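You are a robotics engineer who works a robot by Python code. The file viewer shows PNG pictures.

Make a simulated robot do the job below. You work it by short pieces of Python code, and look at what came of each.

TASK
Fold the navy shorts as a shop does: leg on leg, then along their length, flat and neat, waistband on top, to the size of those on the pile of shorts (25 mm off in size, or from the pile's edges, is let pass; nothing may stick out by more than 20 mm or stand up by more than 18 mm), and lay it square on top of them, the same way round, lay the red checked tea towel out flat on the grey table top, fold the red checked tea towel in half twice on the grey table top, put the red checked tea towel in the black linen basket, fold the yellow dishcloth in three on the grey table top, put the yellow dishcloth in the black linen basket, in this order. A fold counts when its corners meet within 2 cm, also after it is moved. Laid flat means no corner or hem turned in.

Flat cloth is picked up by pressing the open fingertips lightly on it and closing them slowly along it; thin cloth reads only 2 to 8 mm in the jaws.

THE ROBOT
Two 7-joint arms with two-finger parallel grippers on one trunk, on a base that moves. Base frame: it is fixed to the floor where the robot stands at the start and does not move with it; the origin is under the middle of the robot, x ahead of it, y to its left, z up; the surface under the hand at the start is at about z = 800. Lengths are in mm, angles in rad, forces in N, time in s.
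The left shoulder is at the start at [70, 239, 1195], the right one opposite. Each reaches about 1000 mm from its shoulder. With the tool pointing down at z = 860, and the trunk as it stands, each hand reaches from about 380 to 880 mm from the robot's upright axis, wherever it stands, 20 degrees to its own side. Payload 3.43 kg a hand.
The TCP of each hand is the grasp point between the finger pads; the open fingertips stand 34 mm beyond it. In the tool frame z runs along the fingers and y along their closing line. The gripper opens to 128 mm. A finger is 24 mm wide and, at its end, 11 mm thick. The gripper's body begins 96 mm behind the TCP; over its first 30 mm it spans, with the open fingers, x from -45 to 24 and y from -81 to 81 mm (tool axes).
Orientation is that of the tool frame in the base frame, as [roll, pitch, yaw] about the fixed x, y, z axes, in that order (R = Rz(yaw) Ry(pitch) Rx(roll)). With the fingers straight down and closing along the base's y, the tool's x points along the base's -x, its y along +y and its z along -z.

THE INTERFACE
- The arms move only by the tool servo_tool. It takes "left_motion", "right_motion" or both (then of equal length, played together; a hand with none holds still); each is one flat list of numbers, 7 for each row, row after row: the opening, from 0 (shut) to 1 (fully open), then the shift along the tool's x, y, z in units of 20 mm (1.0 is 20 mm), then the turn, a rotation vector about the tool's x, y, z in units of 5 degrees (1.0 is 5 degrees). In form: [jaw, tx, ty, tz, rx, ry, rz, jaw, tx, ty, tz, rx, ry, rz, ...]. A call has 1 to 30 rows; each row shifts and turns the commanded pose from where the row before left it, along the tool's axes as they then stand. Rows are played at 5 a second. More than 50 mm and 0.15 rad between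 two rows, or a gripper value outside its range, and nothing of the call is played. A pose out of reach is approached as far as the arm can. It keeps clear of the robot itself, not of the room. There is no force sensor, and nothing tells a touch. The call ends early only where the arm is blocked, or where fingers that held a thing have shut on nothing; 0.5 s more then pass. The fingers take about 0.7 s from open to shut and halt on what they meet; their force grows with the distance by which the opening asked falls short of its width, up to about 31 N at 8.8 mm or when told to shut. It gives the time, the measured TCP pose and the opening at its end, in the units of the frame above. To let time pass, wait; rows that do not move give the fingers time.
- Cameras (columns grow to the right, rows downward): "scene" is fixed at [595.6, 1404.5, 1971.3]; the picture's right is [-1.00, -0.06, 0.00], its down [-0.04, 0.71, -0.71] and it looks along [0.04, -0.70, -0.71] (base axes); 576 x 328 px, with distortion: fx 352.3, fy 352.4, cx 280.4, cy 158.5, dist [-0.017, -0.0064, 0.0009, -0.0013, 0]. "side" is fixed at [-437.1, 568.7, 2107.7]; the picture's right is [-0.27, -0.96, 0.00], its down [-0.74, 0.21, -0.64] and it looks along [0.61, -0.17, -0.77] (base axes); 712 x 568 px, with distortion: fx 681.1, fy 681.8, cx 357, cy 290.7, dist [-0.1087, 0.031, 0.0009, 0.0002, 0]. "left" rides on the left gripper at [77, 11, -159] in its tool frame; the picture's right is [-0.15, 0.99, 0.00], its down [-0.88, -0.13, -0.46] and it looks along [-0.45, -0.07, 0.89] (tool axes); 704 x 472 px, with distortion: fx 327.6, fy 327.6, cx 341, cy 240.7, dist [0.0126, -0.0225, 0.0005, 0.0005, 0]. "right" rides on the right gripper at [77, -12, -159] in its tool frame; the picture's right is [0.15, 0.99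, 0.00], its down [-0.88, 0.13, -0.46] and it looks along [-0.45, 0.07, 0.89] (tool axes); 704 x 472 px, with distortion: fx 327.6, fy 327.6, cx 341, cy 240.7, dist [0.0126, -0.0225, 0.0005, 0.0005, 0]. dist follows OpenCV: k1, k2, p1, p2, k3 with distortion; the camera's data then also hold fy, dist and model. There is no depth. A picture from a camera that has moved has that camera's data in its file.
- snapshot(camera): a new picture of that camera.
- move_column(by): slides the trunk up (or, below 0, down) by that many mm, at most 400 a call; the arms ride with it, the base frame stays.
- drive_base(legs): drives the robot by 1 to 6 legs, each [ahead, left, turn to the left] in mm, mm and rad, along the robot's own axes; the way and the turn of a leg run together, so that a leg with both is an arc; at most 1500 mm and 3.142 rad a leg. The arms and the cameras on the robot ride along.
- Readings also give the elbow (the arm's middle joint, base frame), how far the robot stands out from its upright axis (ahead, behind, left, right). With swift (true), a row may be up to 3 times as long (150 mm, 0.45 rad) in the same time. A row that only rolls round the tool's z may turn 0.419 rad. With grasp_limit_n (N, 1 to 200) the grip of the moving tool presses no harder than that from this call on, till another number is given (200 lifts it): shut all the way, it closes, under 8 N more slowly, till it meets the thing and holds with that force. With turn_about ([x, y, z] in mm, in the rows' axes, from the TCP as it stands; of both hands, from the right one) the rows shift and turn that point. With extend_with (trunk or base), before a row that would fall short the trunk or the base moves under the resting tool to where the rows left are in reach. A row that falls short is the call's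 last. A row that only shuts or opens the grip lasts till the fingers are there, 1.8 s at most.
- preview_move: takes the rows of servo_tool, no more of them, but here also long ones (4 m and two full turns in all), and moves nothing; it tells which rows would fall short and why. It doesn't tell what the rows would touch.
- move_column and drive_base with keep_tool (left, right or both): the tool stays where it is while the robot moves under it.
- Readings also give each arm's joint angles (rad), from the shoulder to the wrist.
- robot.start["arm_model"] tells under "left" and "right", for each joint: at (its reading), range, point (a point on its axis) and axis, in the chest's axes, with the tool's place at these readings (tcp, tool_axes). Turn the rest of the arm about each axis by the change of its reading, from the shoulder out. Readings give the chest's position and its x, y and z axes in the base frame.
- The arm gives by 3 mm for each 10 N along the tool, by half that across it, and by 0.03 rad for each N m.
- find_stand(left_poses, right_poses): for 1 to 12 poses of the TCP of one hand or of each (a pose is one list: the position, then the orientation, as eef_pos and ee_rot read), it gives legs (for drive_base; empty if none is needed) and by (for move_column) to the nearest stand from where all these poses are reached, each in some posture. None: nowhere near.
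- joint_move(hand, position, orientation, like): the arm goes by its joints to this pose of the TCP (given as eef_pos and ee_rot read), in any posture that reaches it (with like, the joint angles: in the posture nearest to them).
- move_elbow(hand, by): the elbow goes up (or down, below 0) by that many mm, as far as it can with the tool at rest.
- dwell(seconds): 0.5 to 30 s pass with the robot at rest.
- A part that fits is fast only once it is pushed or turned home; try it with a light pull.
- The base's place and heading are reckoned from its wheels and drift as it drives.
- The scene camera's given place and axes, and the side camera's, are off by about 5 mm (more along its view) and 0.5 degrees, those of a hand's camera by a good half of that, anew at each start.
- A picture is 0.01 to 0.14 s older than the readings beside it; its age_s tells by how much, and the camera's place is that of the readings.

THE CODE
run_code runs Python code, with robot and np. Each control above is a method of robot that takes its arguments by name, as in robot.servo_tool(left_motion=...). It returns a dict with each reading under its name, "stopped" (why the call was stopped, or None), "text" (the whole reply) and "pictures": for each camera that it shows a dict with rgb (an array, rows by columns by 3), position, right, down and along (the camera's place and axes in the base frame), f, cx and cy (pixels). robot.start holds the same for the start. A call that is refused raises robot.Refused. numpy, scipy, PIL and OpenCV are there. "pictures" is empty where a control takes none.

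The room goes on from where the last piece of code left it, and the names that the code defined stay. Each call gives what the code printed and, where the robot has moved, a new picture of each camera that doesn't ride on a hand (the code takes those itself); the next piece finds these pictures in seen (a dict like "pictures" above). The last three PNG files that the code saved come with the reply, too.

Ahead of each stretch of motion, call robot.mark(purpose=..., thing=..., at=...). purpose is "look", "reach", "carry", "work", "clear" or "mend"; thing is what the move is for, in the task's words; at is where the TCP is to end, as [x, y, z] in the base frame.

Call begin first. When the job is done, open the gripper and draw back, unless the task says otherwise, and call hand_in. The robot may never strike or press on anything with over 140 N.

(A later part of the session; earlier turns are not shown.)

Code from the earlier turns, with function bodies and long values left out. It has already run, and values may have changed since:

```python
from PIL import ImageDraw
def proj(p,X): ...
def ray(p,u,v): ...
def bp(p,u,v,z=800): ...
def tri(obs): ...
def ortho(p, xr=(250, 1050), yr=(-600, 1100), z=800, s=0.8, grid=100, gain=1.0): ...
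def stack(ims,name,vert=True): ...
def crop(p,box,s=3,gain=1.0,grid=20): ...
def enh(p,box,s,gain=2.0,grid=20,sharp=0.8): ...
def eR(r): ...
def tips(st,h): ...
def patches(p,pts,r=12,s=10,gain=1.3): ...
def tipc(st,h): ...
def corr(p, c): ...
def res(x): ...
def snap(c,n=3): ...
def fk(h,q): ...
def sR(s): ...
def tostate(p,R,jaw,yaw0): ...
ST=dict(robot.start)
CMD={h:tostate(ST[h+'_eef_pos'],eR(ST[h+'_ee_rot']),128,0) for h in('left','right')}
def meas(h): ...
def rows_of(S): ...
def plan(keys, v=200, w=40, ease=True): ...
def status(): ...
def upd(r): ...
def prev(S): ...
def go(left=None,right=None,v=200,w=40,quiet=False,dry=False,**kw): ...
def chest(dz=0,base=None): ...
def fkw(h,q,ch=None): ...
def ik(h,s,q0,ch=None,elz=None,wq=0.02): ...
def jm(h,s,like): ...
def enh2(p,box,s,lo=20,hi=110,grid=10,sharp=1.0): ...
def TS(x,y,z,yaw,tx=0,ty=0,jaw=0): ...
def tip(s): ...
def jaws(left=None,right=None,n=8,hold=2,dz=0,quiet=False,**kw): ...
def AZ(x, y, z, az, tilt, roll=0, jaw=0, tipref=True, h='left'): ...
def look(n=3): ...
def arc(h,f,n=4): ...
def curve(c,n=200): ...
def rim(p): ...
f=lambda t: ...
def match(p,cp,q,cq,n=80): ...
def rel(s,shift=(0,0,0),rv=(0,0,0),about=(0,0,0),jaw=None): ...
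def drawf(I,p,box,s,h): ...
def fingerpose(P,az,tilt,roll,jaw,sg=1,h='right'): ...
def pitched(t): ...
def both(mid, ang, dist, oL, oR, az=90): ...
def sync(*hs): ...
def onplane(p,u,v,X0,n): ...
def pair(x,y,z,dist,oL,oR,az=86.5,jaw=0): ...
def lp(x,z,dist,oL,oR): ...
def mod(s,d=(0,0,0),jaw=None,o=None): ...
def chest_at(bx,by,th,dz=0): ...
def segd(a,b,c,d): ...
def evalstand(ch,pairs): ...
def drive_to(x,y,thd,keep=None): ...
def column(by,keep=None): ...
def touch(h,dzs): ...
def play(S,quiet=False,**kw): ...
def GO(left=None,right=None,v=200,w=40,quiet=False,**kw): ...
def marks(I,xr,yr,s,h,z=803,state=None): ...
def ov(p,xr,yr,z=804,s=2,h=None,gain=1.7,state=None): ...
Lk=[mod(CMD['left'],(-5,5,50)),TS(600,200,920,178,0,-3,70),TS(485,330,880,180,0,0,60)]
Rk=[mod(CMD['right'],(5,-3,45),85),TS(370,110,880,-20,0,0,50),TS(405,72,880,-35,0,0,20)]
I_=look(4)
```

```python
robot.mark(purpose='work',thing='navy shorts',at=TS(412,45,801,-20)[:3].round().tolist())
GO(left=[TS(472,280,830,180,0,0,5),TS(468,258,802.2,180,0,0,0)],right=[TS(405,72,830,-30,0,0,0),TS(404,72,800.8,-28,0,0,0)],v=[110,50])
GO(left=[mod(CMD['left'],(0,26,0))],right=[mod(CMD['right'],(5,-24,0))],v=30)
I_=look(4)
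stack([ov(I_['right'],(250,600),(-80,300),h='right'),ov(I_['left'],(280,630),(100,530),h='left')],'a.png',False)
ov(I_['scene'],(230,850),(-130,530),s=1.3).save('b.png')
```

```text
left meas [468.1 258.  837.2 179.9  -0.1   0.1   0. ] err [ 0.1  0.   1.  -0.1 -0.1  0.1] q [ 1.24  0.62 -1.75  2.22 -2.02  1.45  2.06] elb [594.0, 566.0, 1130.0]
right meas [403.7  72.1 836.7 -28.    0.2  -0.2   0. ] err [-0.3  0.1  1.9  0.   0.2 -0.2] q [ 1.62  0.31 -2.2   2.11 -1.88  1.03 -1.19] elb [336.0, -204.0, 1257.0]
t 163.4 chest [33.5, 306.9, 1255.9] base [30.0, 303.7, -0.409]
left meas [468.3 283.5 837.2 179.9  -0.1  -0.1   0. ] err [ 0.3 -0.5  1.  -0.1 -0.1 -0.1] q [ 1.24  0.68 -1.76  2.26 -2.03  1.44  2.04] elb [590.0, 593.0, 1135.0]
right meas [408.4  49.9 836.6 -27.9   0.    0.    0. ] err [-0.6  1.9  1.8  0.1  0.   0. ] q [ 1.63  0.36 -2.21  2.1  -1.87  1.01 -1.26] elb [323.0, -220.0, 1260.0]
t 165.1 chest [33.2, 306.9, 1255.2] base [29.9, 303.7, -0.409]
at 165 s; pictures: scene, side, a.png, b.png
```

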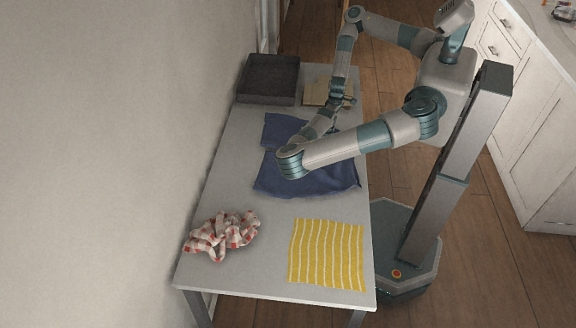

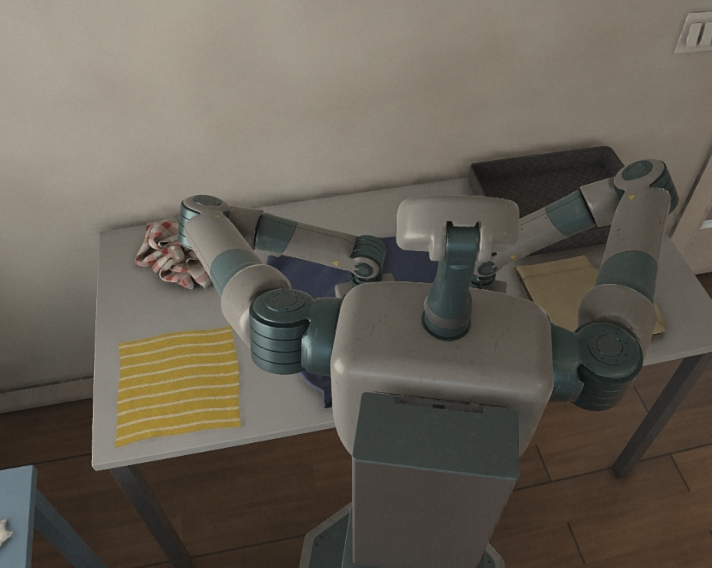

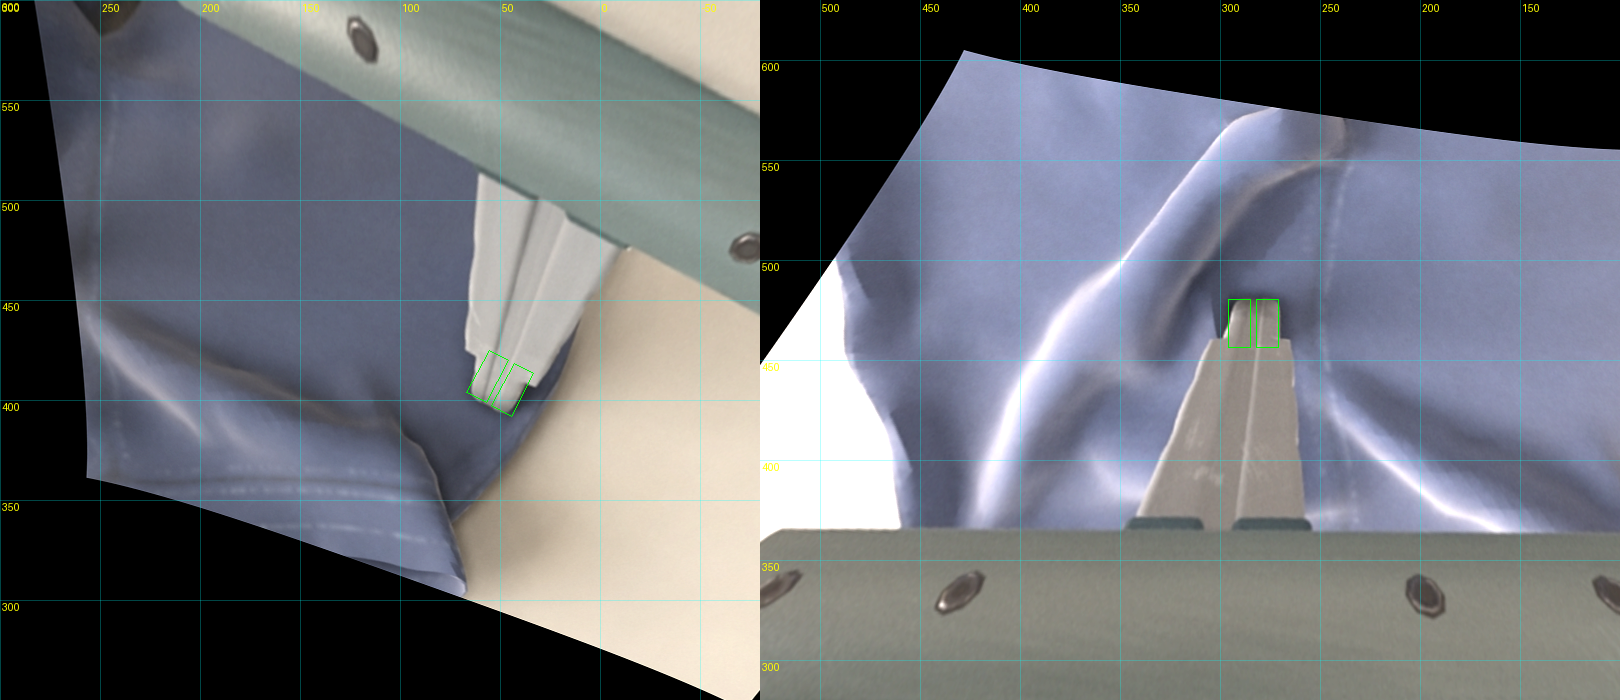

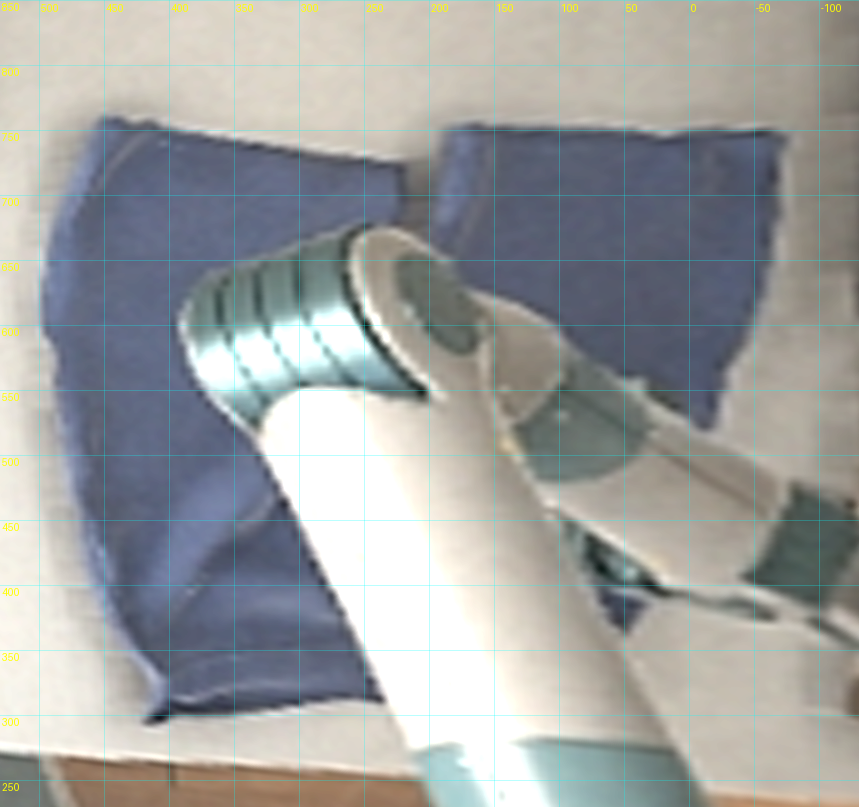

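```python
a=CMD['right'].copy();l=CMD['left'].copy();l2=mod(l,(0,0,-1.5))
robot.mark(purpose='work',thing='navy shorts',at=TS(315,170,802,-15)[:3].round().tolist())
GO(left=[l,l2,l2,l2],right=[mod(a,(0,0,38)),TS(365,130,850,-20,0,0,0),TS(342,168,825,-15,0,0,0),TS(340,170,802.3,-15,0,0,0)],v=[90,140,110,50])
GO(right=[mod(CMD['right'],(-24,0,0))],v=35)
I_=look(4)
stack([ov(I_['right'],(230,480),(0,350),h='right'),ov(I_['left'],(280,630),(100,530),h='left')],'a.png',False)
```

```text
left meas [468.4 283.2 836.8 179.8  -0.1   0.1   0. ] err [ 0.4 -0.8  2.1 -0.2 -0.1  0.1] q [ 1.24  0.68 -1.77  2.26 -2.04  1.44  2.04] elb [590.0, 592.0, 1135.0]
right meas [339.8 171.  837.4 -15.    0.2  -0.4   0. ] err [-0.2  1.   1.1  0.   0.2 -0.4] q [ 1.56  0.09 -2.17  2.24 -1.99  1.13 -1.03] elb [387.0, -120.0, 1234.0]
t 167.8 chest [33.3, 307.2, 1257.0] base [29.9, 303.7, -0.409]
left meas [468.3 283.2 836.8 179.8  -0.1  -0.    0. ] err [ 0.3 -0.8  2.1 -0.2 -0.1 -0. ] q [ 1.24  0.68 -1.76  2.26 -2.03  1.44  2.04] elb [591.0, 592.0, 1135.0]
right meas [317.3 171.3 837.6 -15.    0.6  -0.3   0. ] err [ 1.3  1.3  1.3  0.   0.6 -0.3] q [ 1.55  0.08 -2.19  2.31 -2.04  1.15 -0.95] elb [386.9, -118.0, 1229.0]
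t 169.2 chest [33.4, 307.5, 1255.4] base [30.0, 303.7, -0.409]
at 169 s; pictures: scene, side, a.png
```

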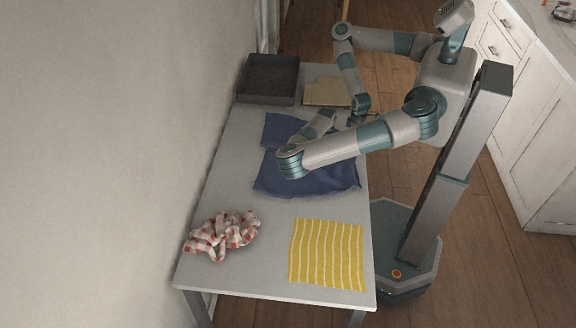

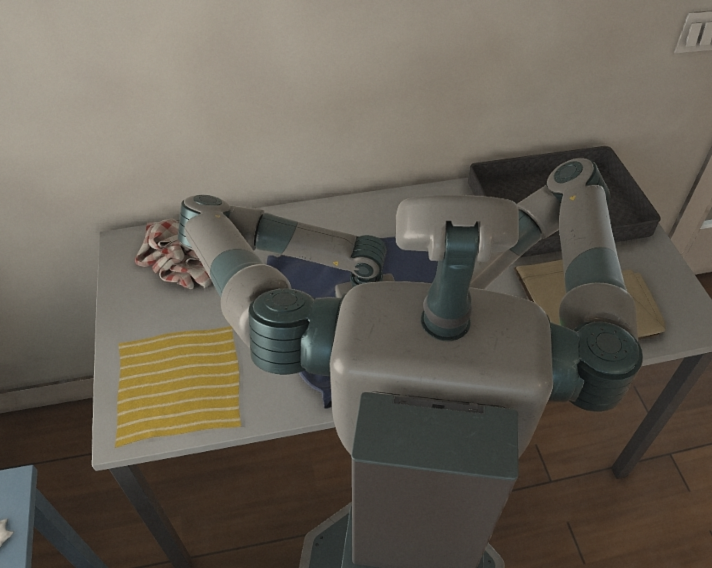

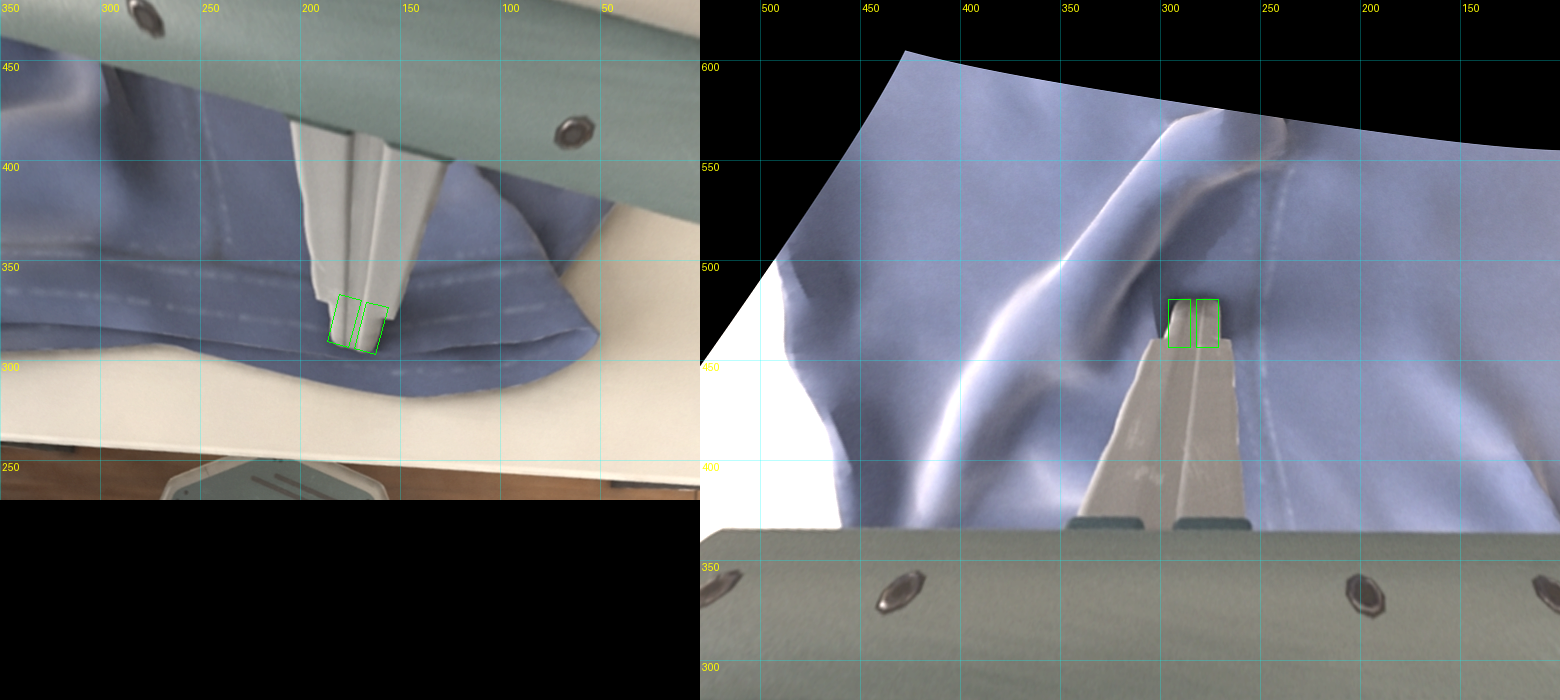

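```python
robot.mark(purpose='reach',thing='navy shorts',at=TS(335,400,870,0)[:3].round().tolist())
Lk=[mod(CMD['left'],(5,0,60),10),TS(580,330,960,180,4,0,70),TS(700,400,1000,180,8,0,110)]
Rk=[mod(CMD['right'],(3,0,55),10),TS(330,280,890,-8,0,0,45),TS(330,395,880,0,0,0,60)]
GO(left=Lk,right=Rk,v=[110,200,180])
I_=look(6)
stack([ov(I_['right'],(230,560),(130,560),h='right'),ov(I_['left'],(280,830),(-100,560),s=1.4)],'a.png',False)
ov(I_['scene'],(230,850),(-130,530),s=1.3).save('b.png')
```

```text
left meas [ 695.8  400.3 1034.   179.8    8.2   -0.1  110.2] err [ 0.5  0.3  0.3 -0.2  0.2 -0.1] q [ 1.61  1.03 -1.58  1.98 -1.69  1.55  1.36] elb [556.0, 723.0, 1265.0]
right meas [330.  395.9 912.8   0.    0.   -0.   60.5] err [ 0.   0.9 -1.2  0.   0.  -0. ] q [ 1.57 -0.4  -1.87  1.98 -1.7   1.3  -1.15] elb [426.0, 87.0, 1245.0]
t 172.2 chest [34.3, 309.0, 1255.5] base [29.9, 303.7, -0.409]
at 172 s; pictures: scene, side, a.png, b.png
```

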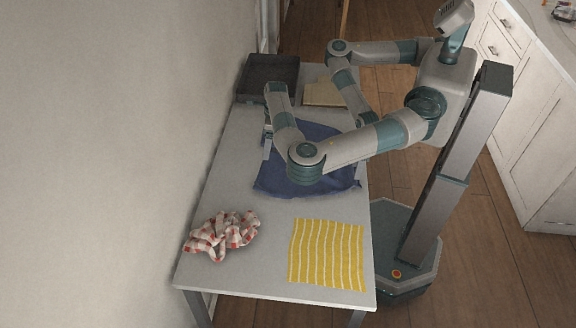

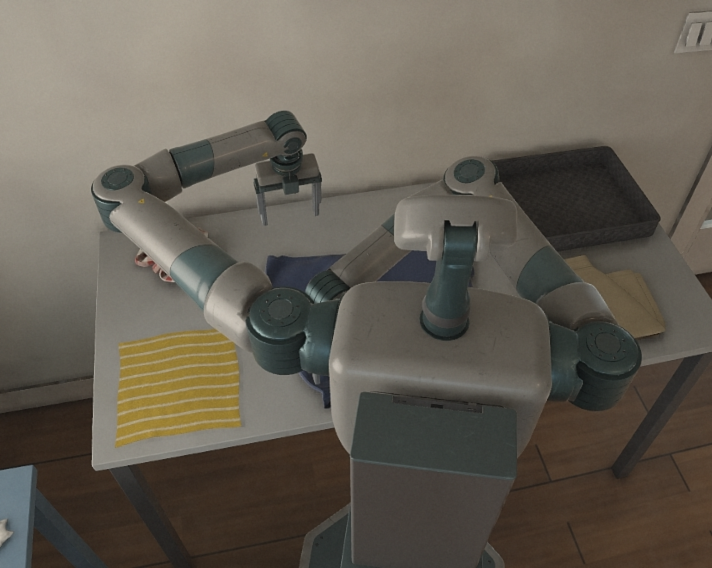

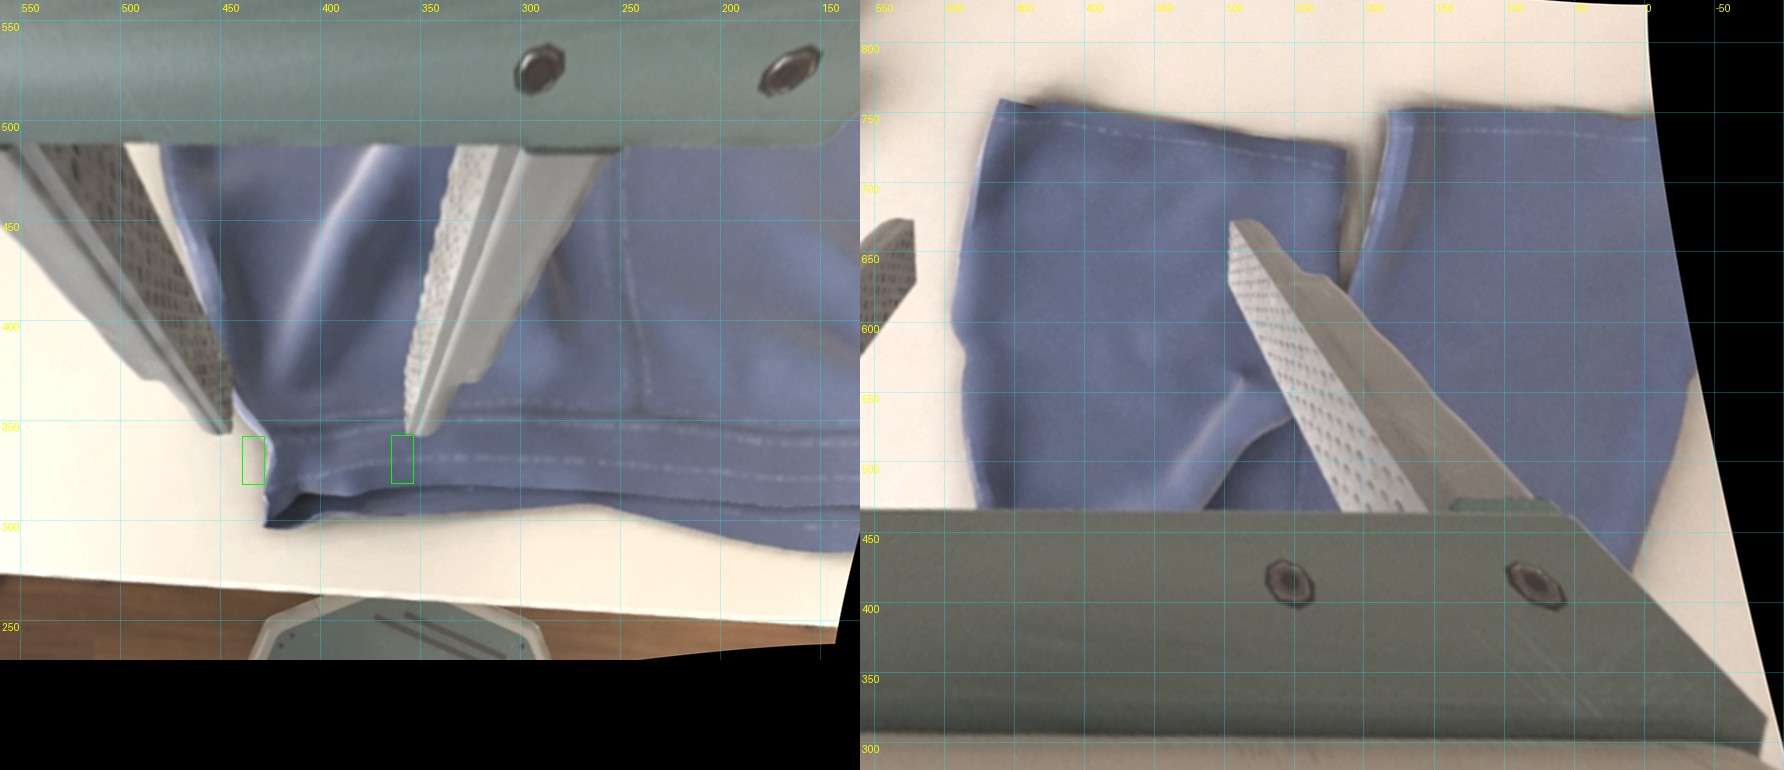

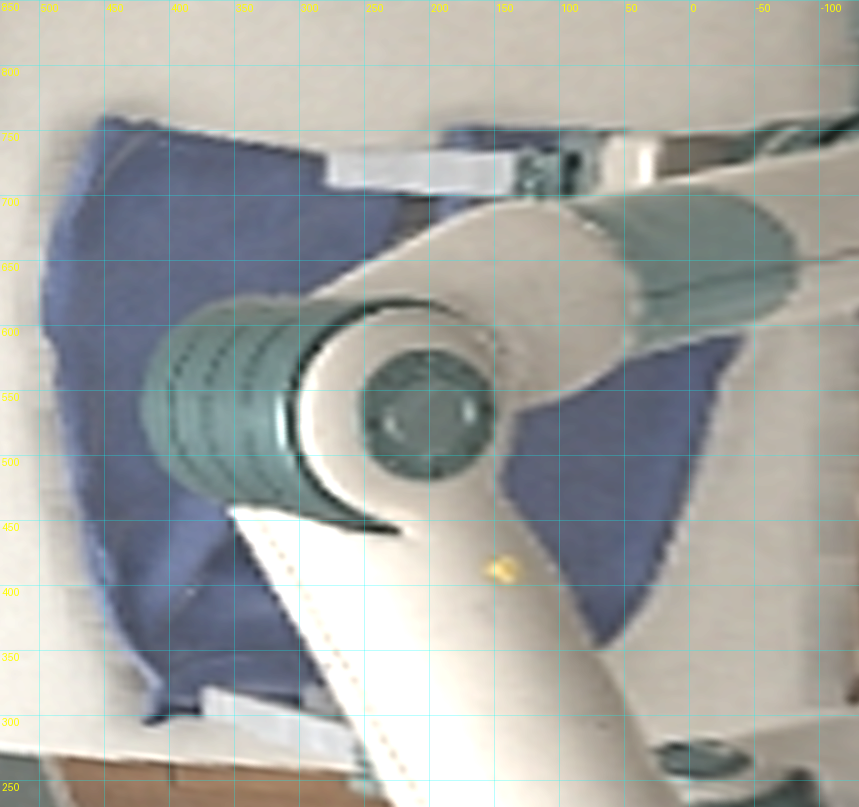

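```python
Lg=TS(726,466,803.5,188,4,0,40);Rg=TS(328,416,803.5,0,0,0,40)
go(left=[mod(Lg,(0,0,60),45),Lg],right=[mod(Rg,(0,-6,40),45),Rg],dry=True)
for s in(Rg,):
    print(ik('right',s,np.array(ST['right_joint angles'])))
```

```text
preview 7 rows: every row is in reach
(array([ 1.23, -0.38, -1.9 ,  1.85, -1.93,  1.48, -1.25]), np.float64(0.0002204759821595185), np.float64(1.4508959024206977e-06), array([ 403.99,   89.37, 1116.62]))
at 172 s; pictures: scene, side
```

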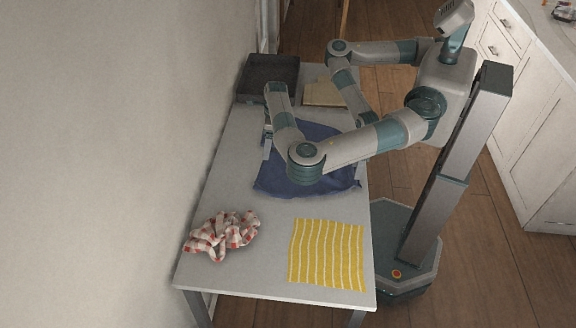

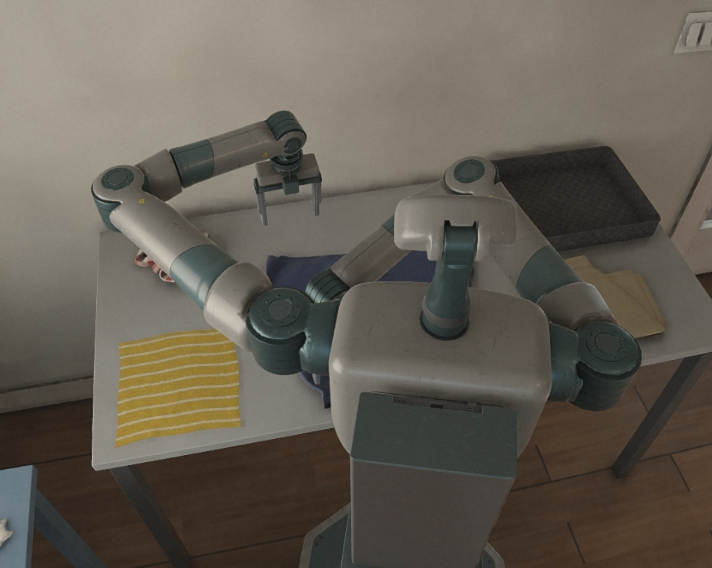

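```python
Lg=TS(726,464,803,166,2,0,42);Rg=TS(328,417,803,0,0,0,42)
robot.mark(purpose='reach',thing='navy shorts',at=Lg[:3].round().tolist())
GO(left=[mod(Lg,(-4,-8,85),55),mod(Lg,(0,0,28))],right=[mod(Rg,(0,-6,50),48),mod(Rg,(0,0,28))],v=[170,110])
I_=look(3)
stack([ov(I_['right'],(260,420),(330,500),818,4,h='right'),ov(I_['left'],(650,810),(380,550),818,4,h='left')],'a.png',False)
```

```text
left meas [725.6 464.4 864.6 166.1   2.    0.   42.8] err [ 0.8  0.4 -0.4  0.1 -0.   0. ] q [ 1.36  1.07 -1.69  1.74 -1.77  1.27  0.88] elb [542.0, 738.0, 1202.0]
right meas [328.5 417.8 863.6  -0.1   0.3  -0.2  42.5] err [ 0.5  0.8 -1.4 -0.1  0.3 -0.2] q [ 1.34 -0.41 -1.89  1.89 -1.85  1.43 -1.19] elb [415.0, 97.0, 1159.0]
t 174.3 chest [34.4, 309.6, 1255.3] base [29.9, 303.7, -0.409]
at 174 s; pictures: scene, side, a.png
```

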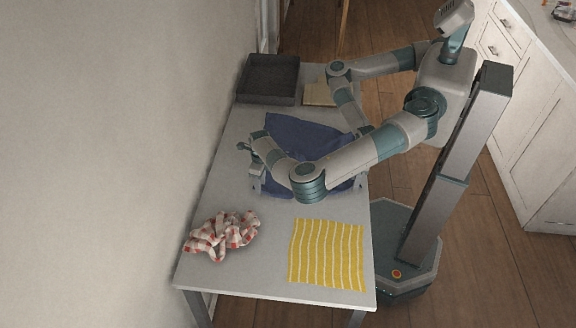

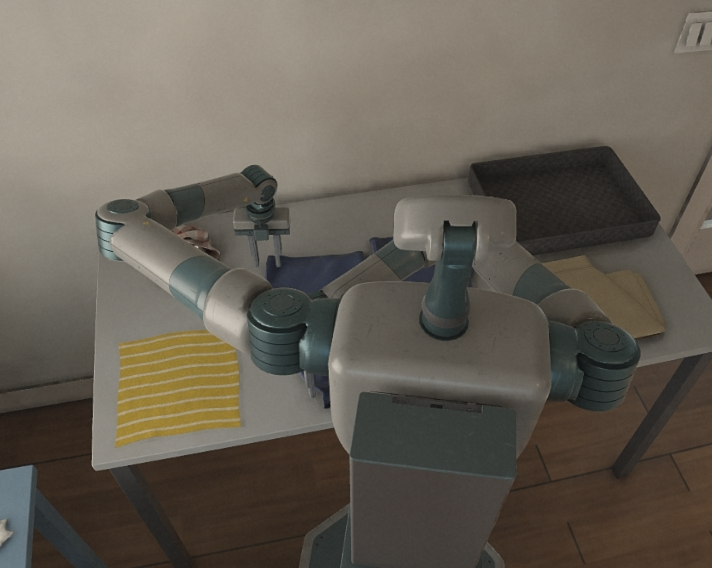

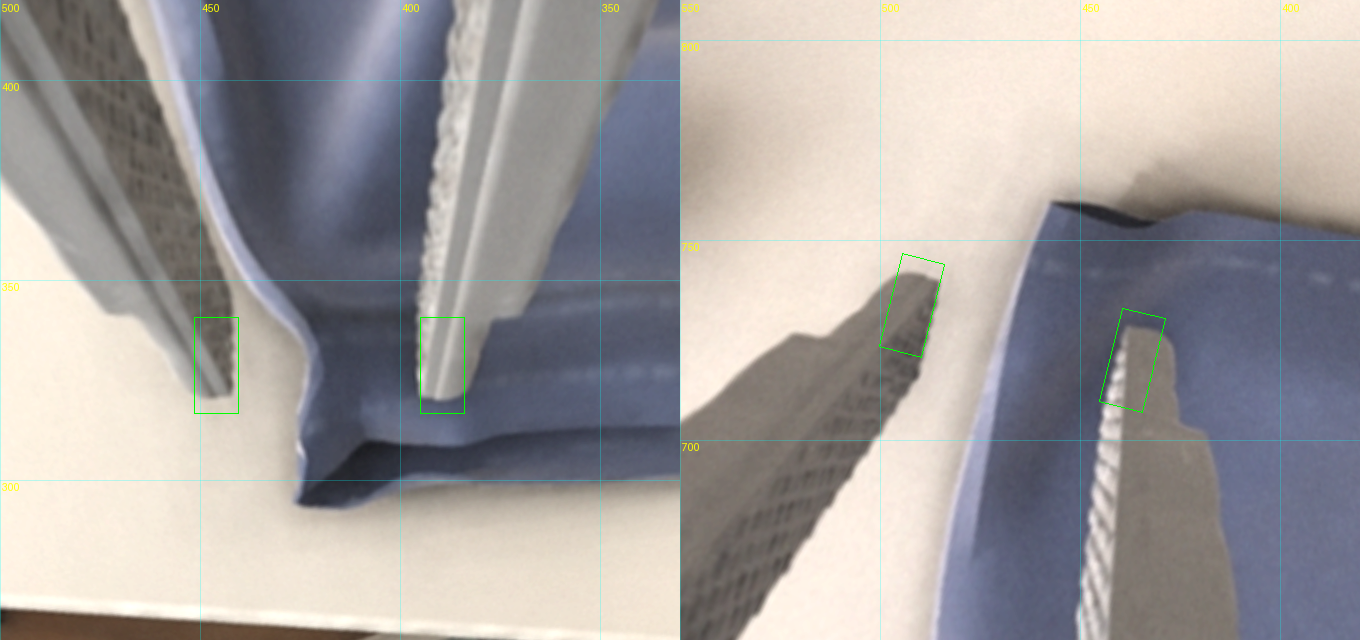

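```python
GO(left=[TS(727,465,801.8,166,2,0,42)],right=[TS(325,416,802.3,0,0,0,42)],v=50)
jaws(0,0,n=7)
I_=look(3)
stack([enh(I_['right'],(250,100,450,300),3.4,1.8),enh(I_['left'],(250,100,450,300),3.4,1.8)],'a.png',False)
```

```text
left meas [726.  464.6 837.4 166.1   1.9  -0.1  42.8] err [ 0.2 -0.4  1.6  0.1 -0.1 -0.1] q [ 1.32  1.05 -1.7   1.71 -1.79  1.22  0.88] elb [544.0, 733.0, 1190.0]
right meas [325.4 417.1 837.2  -0.1   0.3  -0.3  42.5] err [ 0.4  1.1  0.9 -0.1  0.3 -0.3] q [ 1.19 -0.38 -1.88  1.86 -1.96  1.53 -1.25] elb [398.0, 89.0, 1102.0]
t 175.4 chest [33.4, 309.2, 1255.1] base [30.0, 303.7, -0.409]
left meas [726.8 464.5 837.3 166.    1.8  -0.2   8.6] err [ 1.  -0.5  1.5  0.  -0.2 -0.2] q [ 1.31  1.05 -1.7   1.7  -1.78  1.22  0.87] elb [544.0, 733.0, 1190.0]
right meas [325.4 416.6 837.5  -0.3   0.5  -0.2   7.2] err [ 0.4  0.6  1.2 -0.3  0.5 -0.2] q [ 1.19 -0.38 -1.88  1.87 -1.97  1.54 -1.24] elb [398.0, 89.0, 1102.0]
t 183.3 chest [33.7, 309.0, 1255.0] base [30.0, 303.7, -0.409]
at 183 s; pictures: scene, side, a.png
```

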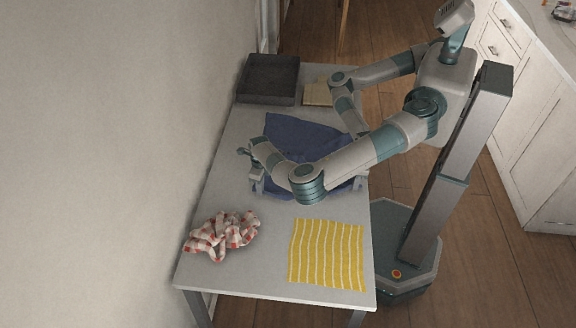

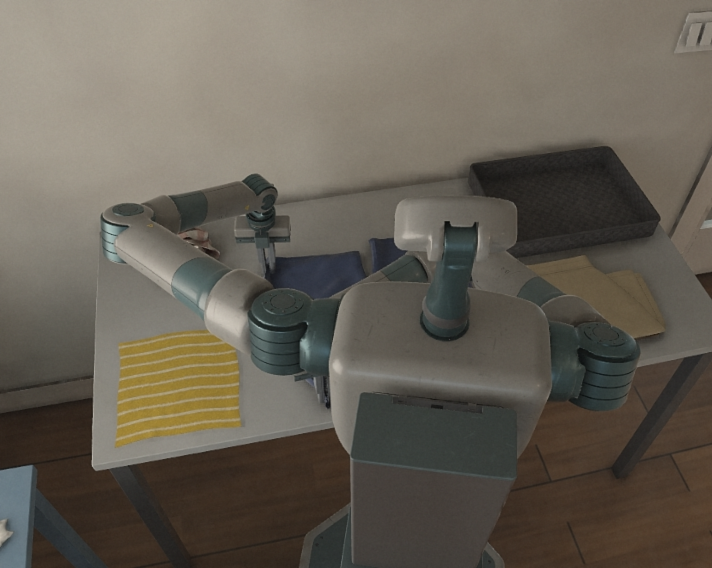

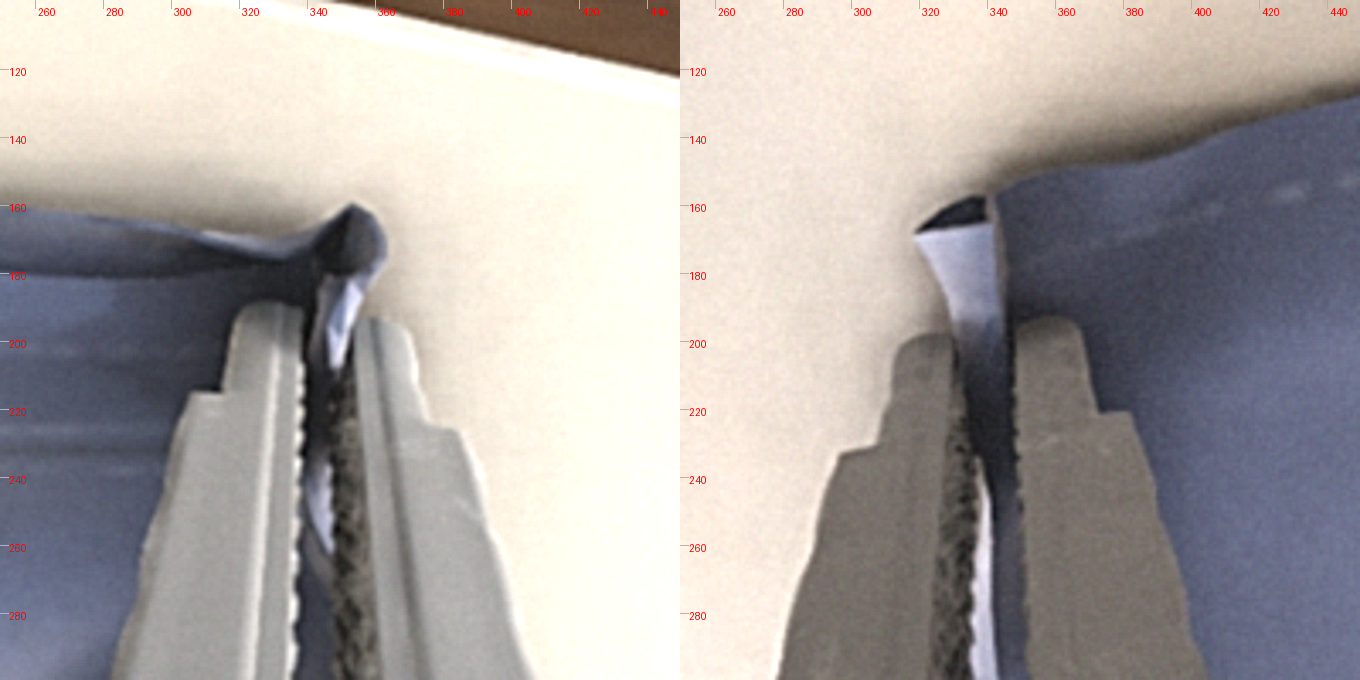

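```python
W_=[(327,382,45,0,0,0),(330,310,110,0,0,2),(333,240,140,0,0,6),(335,175,97,0,0,12),(336,128,45,0,0,18)]
Hm=[(727,412,70,167,4,0),(726,300,180,169,8,0),(724,205,235,170,12,0),(721,110,152,171,16,0),(719,22,66,172,19,0)]
Rk=[TS(x,y,803+h,a,b,c,0) for x,y,h,a,b,c in W_];Lk=[TS(x,y,803+h,a,b,c,0) for x,y,h,a,b,c in Hm]
go(left=Lk+[TS(718,-24,820,172,20,0),TS(716,-75,818,172,20,-10)],right=Rk+[TS(337,102,816,0,0,22),TS(337,50,816,0,0,22)],dry=True)
```

```text
preview 20 rows: every row is in reach
at 183 s; pictures: scene, side
```

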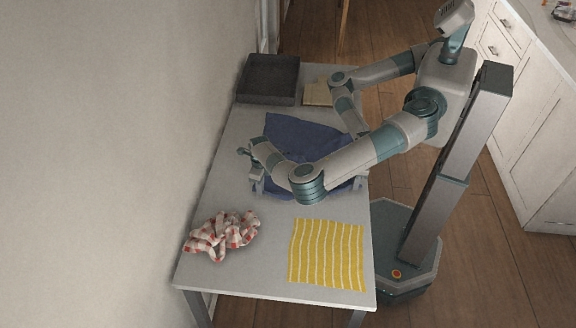

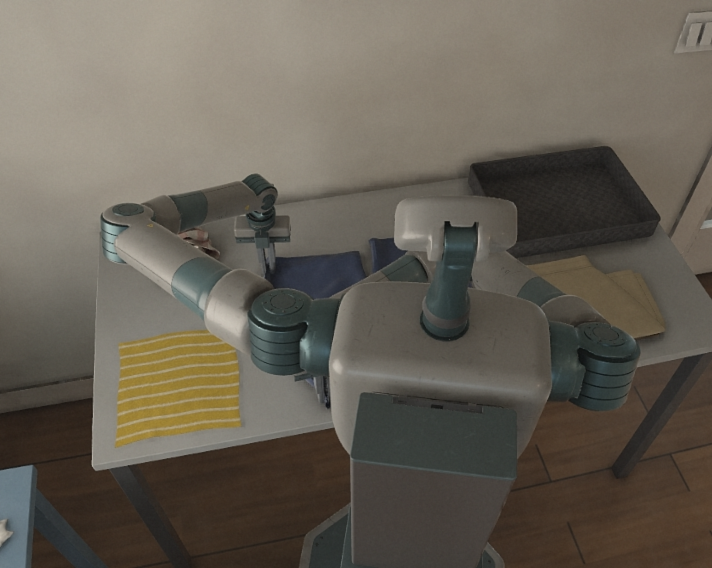

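```python
robot.mark(purpose='work',thing='navy shorts',at=TS(718,-24,820,172,20,0)[:3].round().tolist())
GO(left=Lk,right=Rk,v=[120,170,160,160,140])
I_=look(4)
stack([ov(I_['right'],(240,520),(0,330),808,2.2,h='right'),ov(I_['left'],(520,820),(-120,300),808,2.0,h='left')],'a.png',False)
stack([ov(I_['scene'],(230,850),(-130,530),s=1.2),enh(I_['scene'],(240,90,380,180),6,1.6)],'b.png',False)
```

```text
left meas [707.9  21.6 901.  172.   18.9   0.1   8.6] err [-0.  -0.4 -0.1  0.  -0.1  0.1] q [ 1.43  0.13 -1.7   1.25 -2.    1.39  1.47] elb [588.0, 354.0, 1191.0]
right meas [335.4 118.2 880.5  -0.    0.   17.8   3.2] err [-0.6  0.7  0.2 -0.   0.  -0.2] q [ 1.19  0.6  -1.66  2.35 -1.93  1.28 -1.8 ] elb [229.0, -274.0, 1117.0]
t 189.0 chest [33.8, 305.1, 1256.0] base [29.9, 303.7, -0.409]
at 189 s; pictures: scene, side, a.png, b.png
```

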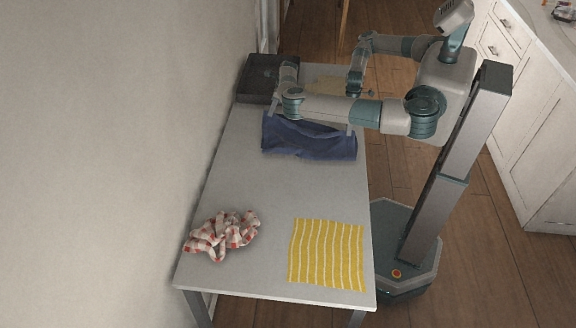

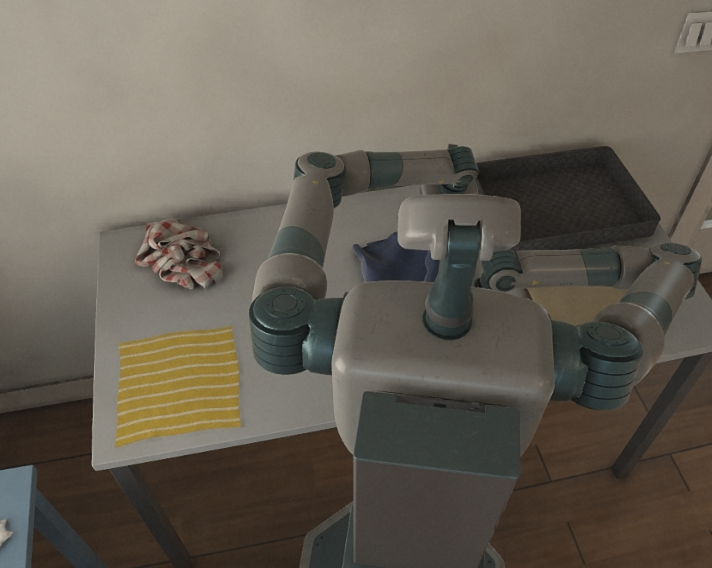

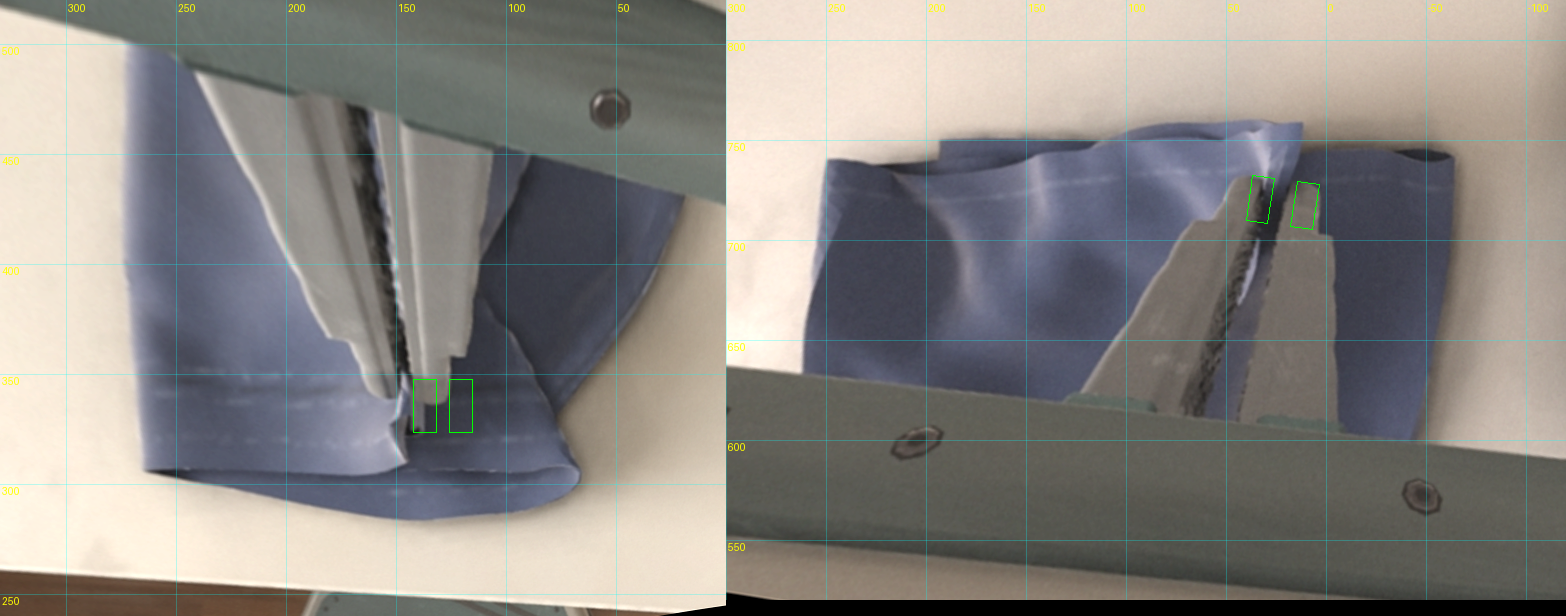

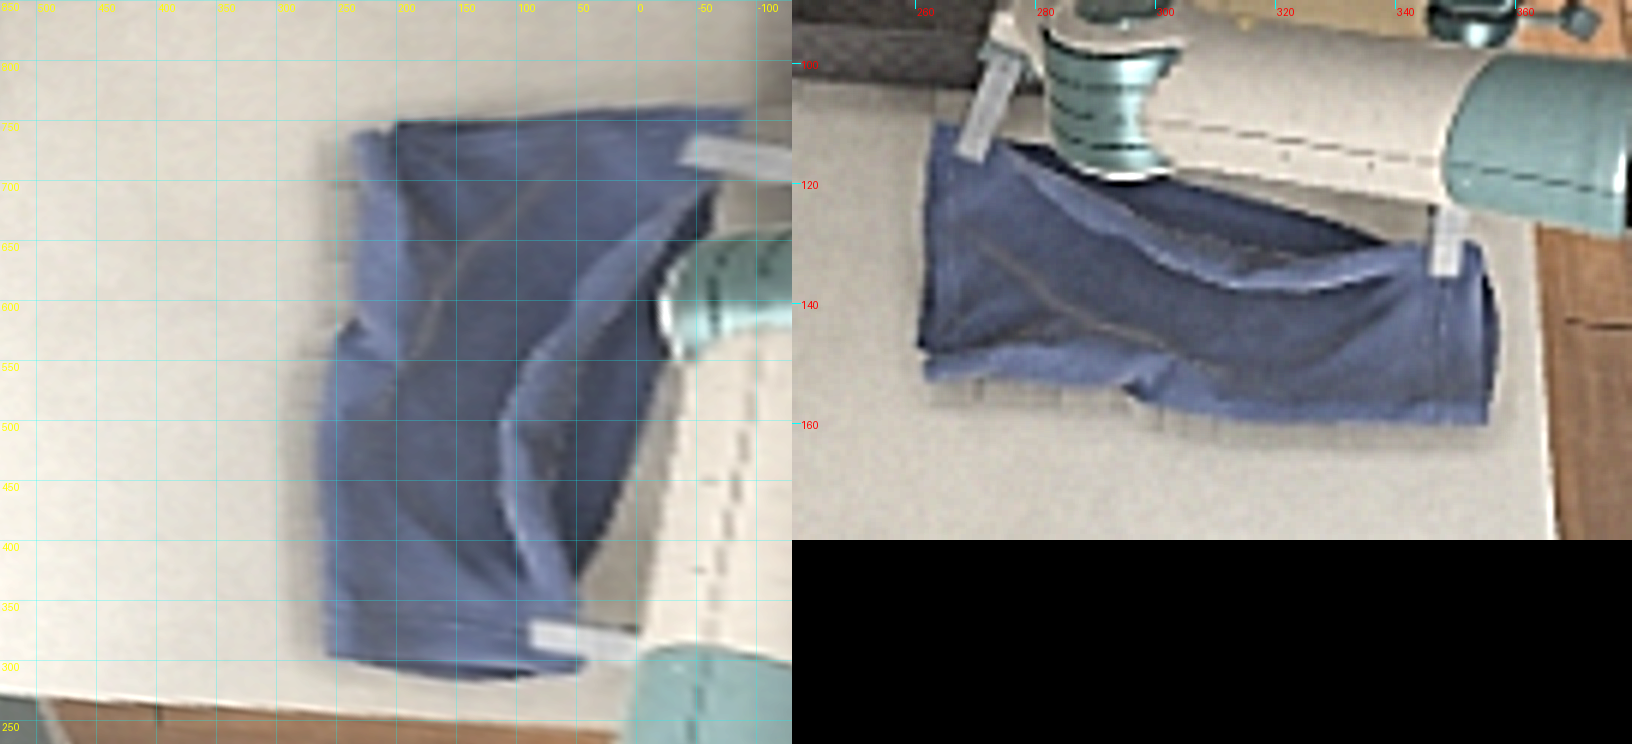

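```python
Lk=[TS(719,-18,838,172,20,2),TS(718,-44,819,172,21,3)];Rk=[TS(335,104,830,0,0,24),TS(334,88,819,0,0,28)]
GO(left=Lk,right=Rk,v=[90,60])
I_=look(4)
stack([ov(I_['right'],(240,520),(0,330),808,2.2,h='right'),ov(I_['left'],(520,820),(-120,300),808,2.0,h='left')],'a.png',False)
stack([ov(I_['scene'],(230,850),(-130,530),s=1.2),enh(I_['scene'],(240,90,380,180),6,1.6)],'b.png',False)
```

```text
left meas [706.2 -45.9 850.9 171.9  20.9   3.1   8.6] err [ 0.4 -0.2  0.2 -0.1 -0.1  0.1] q [ 1.35 -0.12 -1.73  0.85 -2.03  1.33  1.36] elb [532.0, 261.0, 1159.0]
right meas [334.   73.  849.7  -0.    0.2  27.9   3.2] err [ 0.   1.   0.7 -0.   0.2 -0.1] q [ 1.11  0.8  -1.64  2.25 -1.83  1.05 -2.14] elb [147.0, -315.0, 1110.0]
t 190.8 chest [33.2, 304.3, 1256.0] base [30.0, 303.7, -0.409]
at 191 s; pictures: scene, side, a.png, b.png
```

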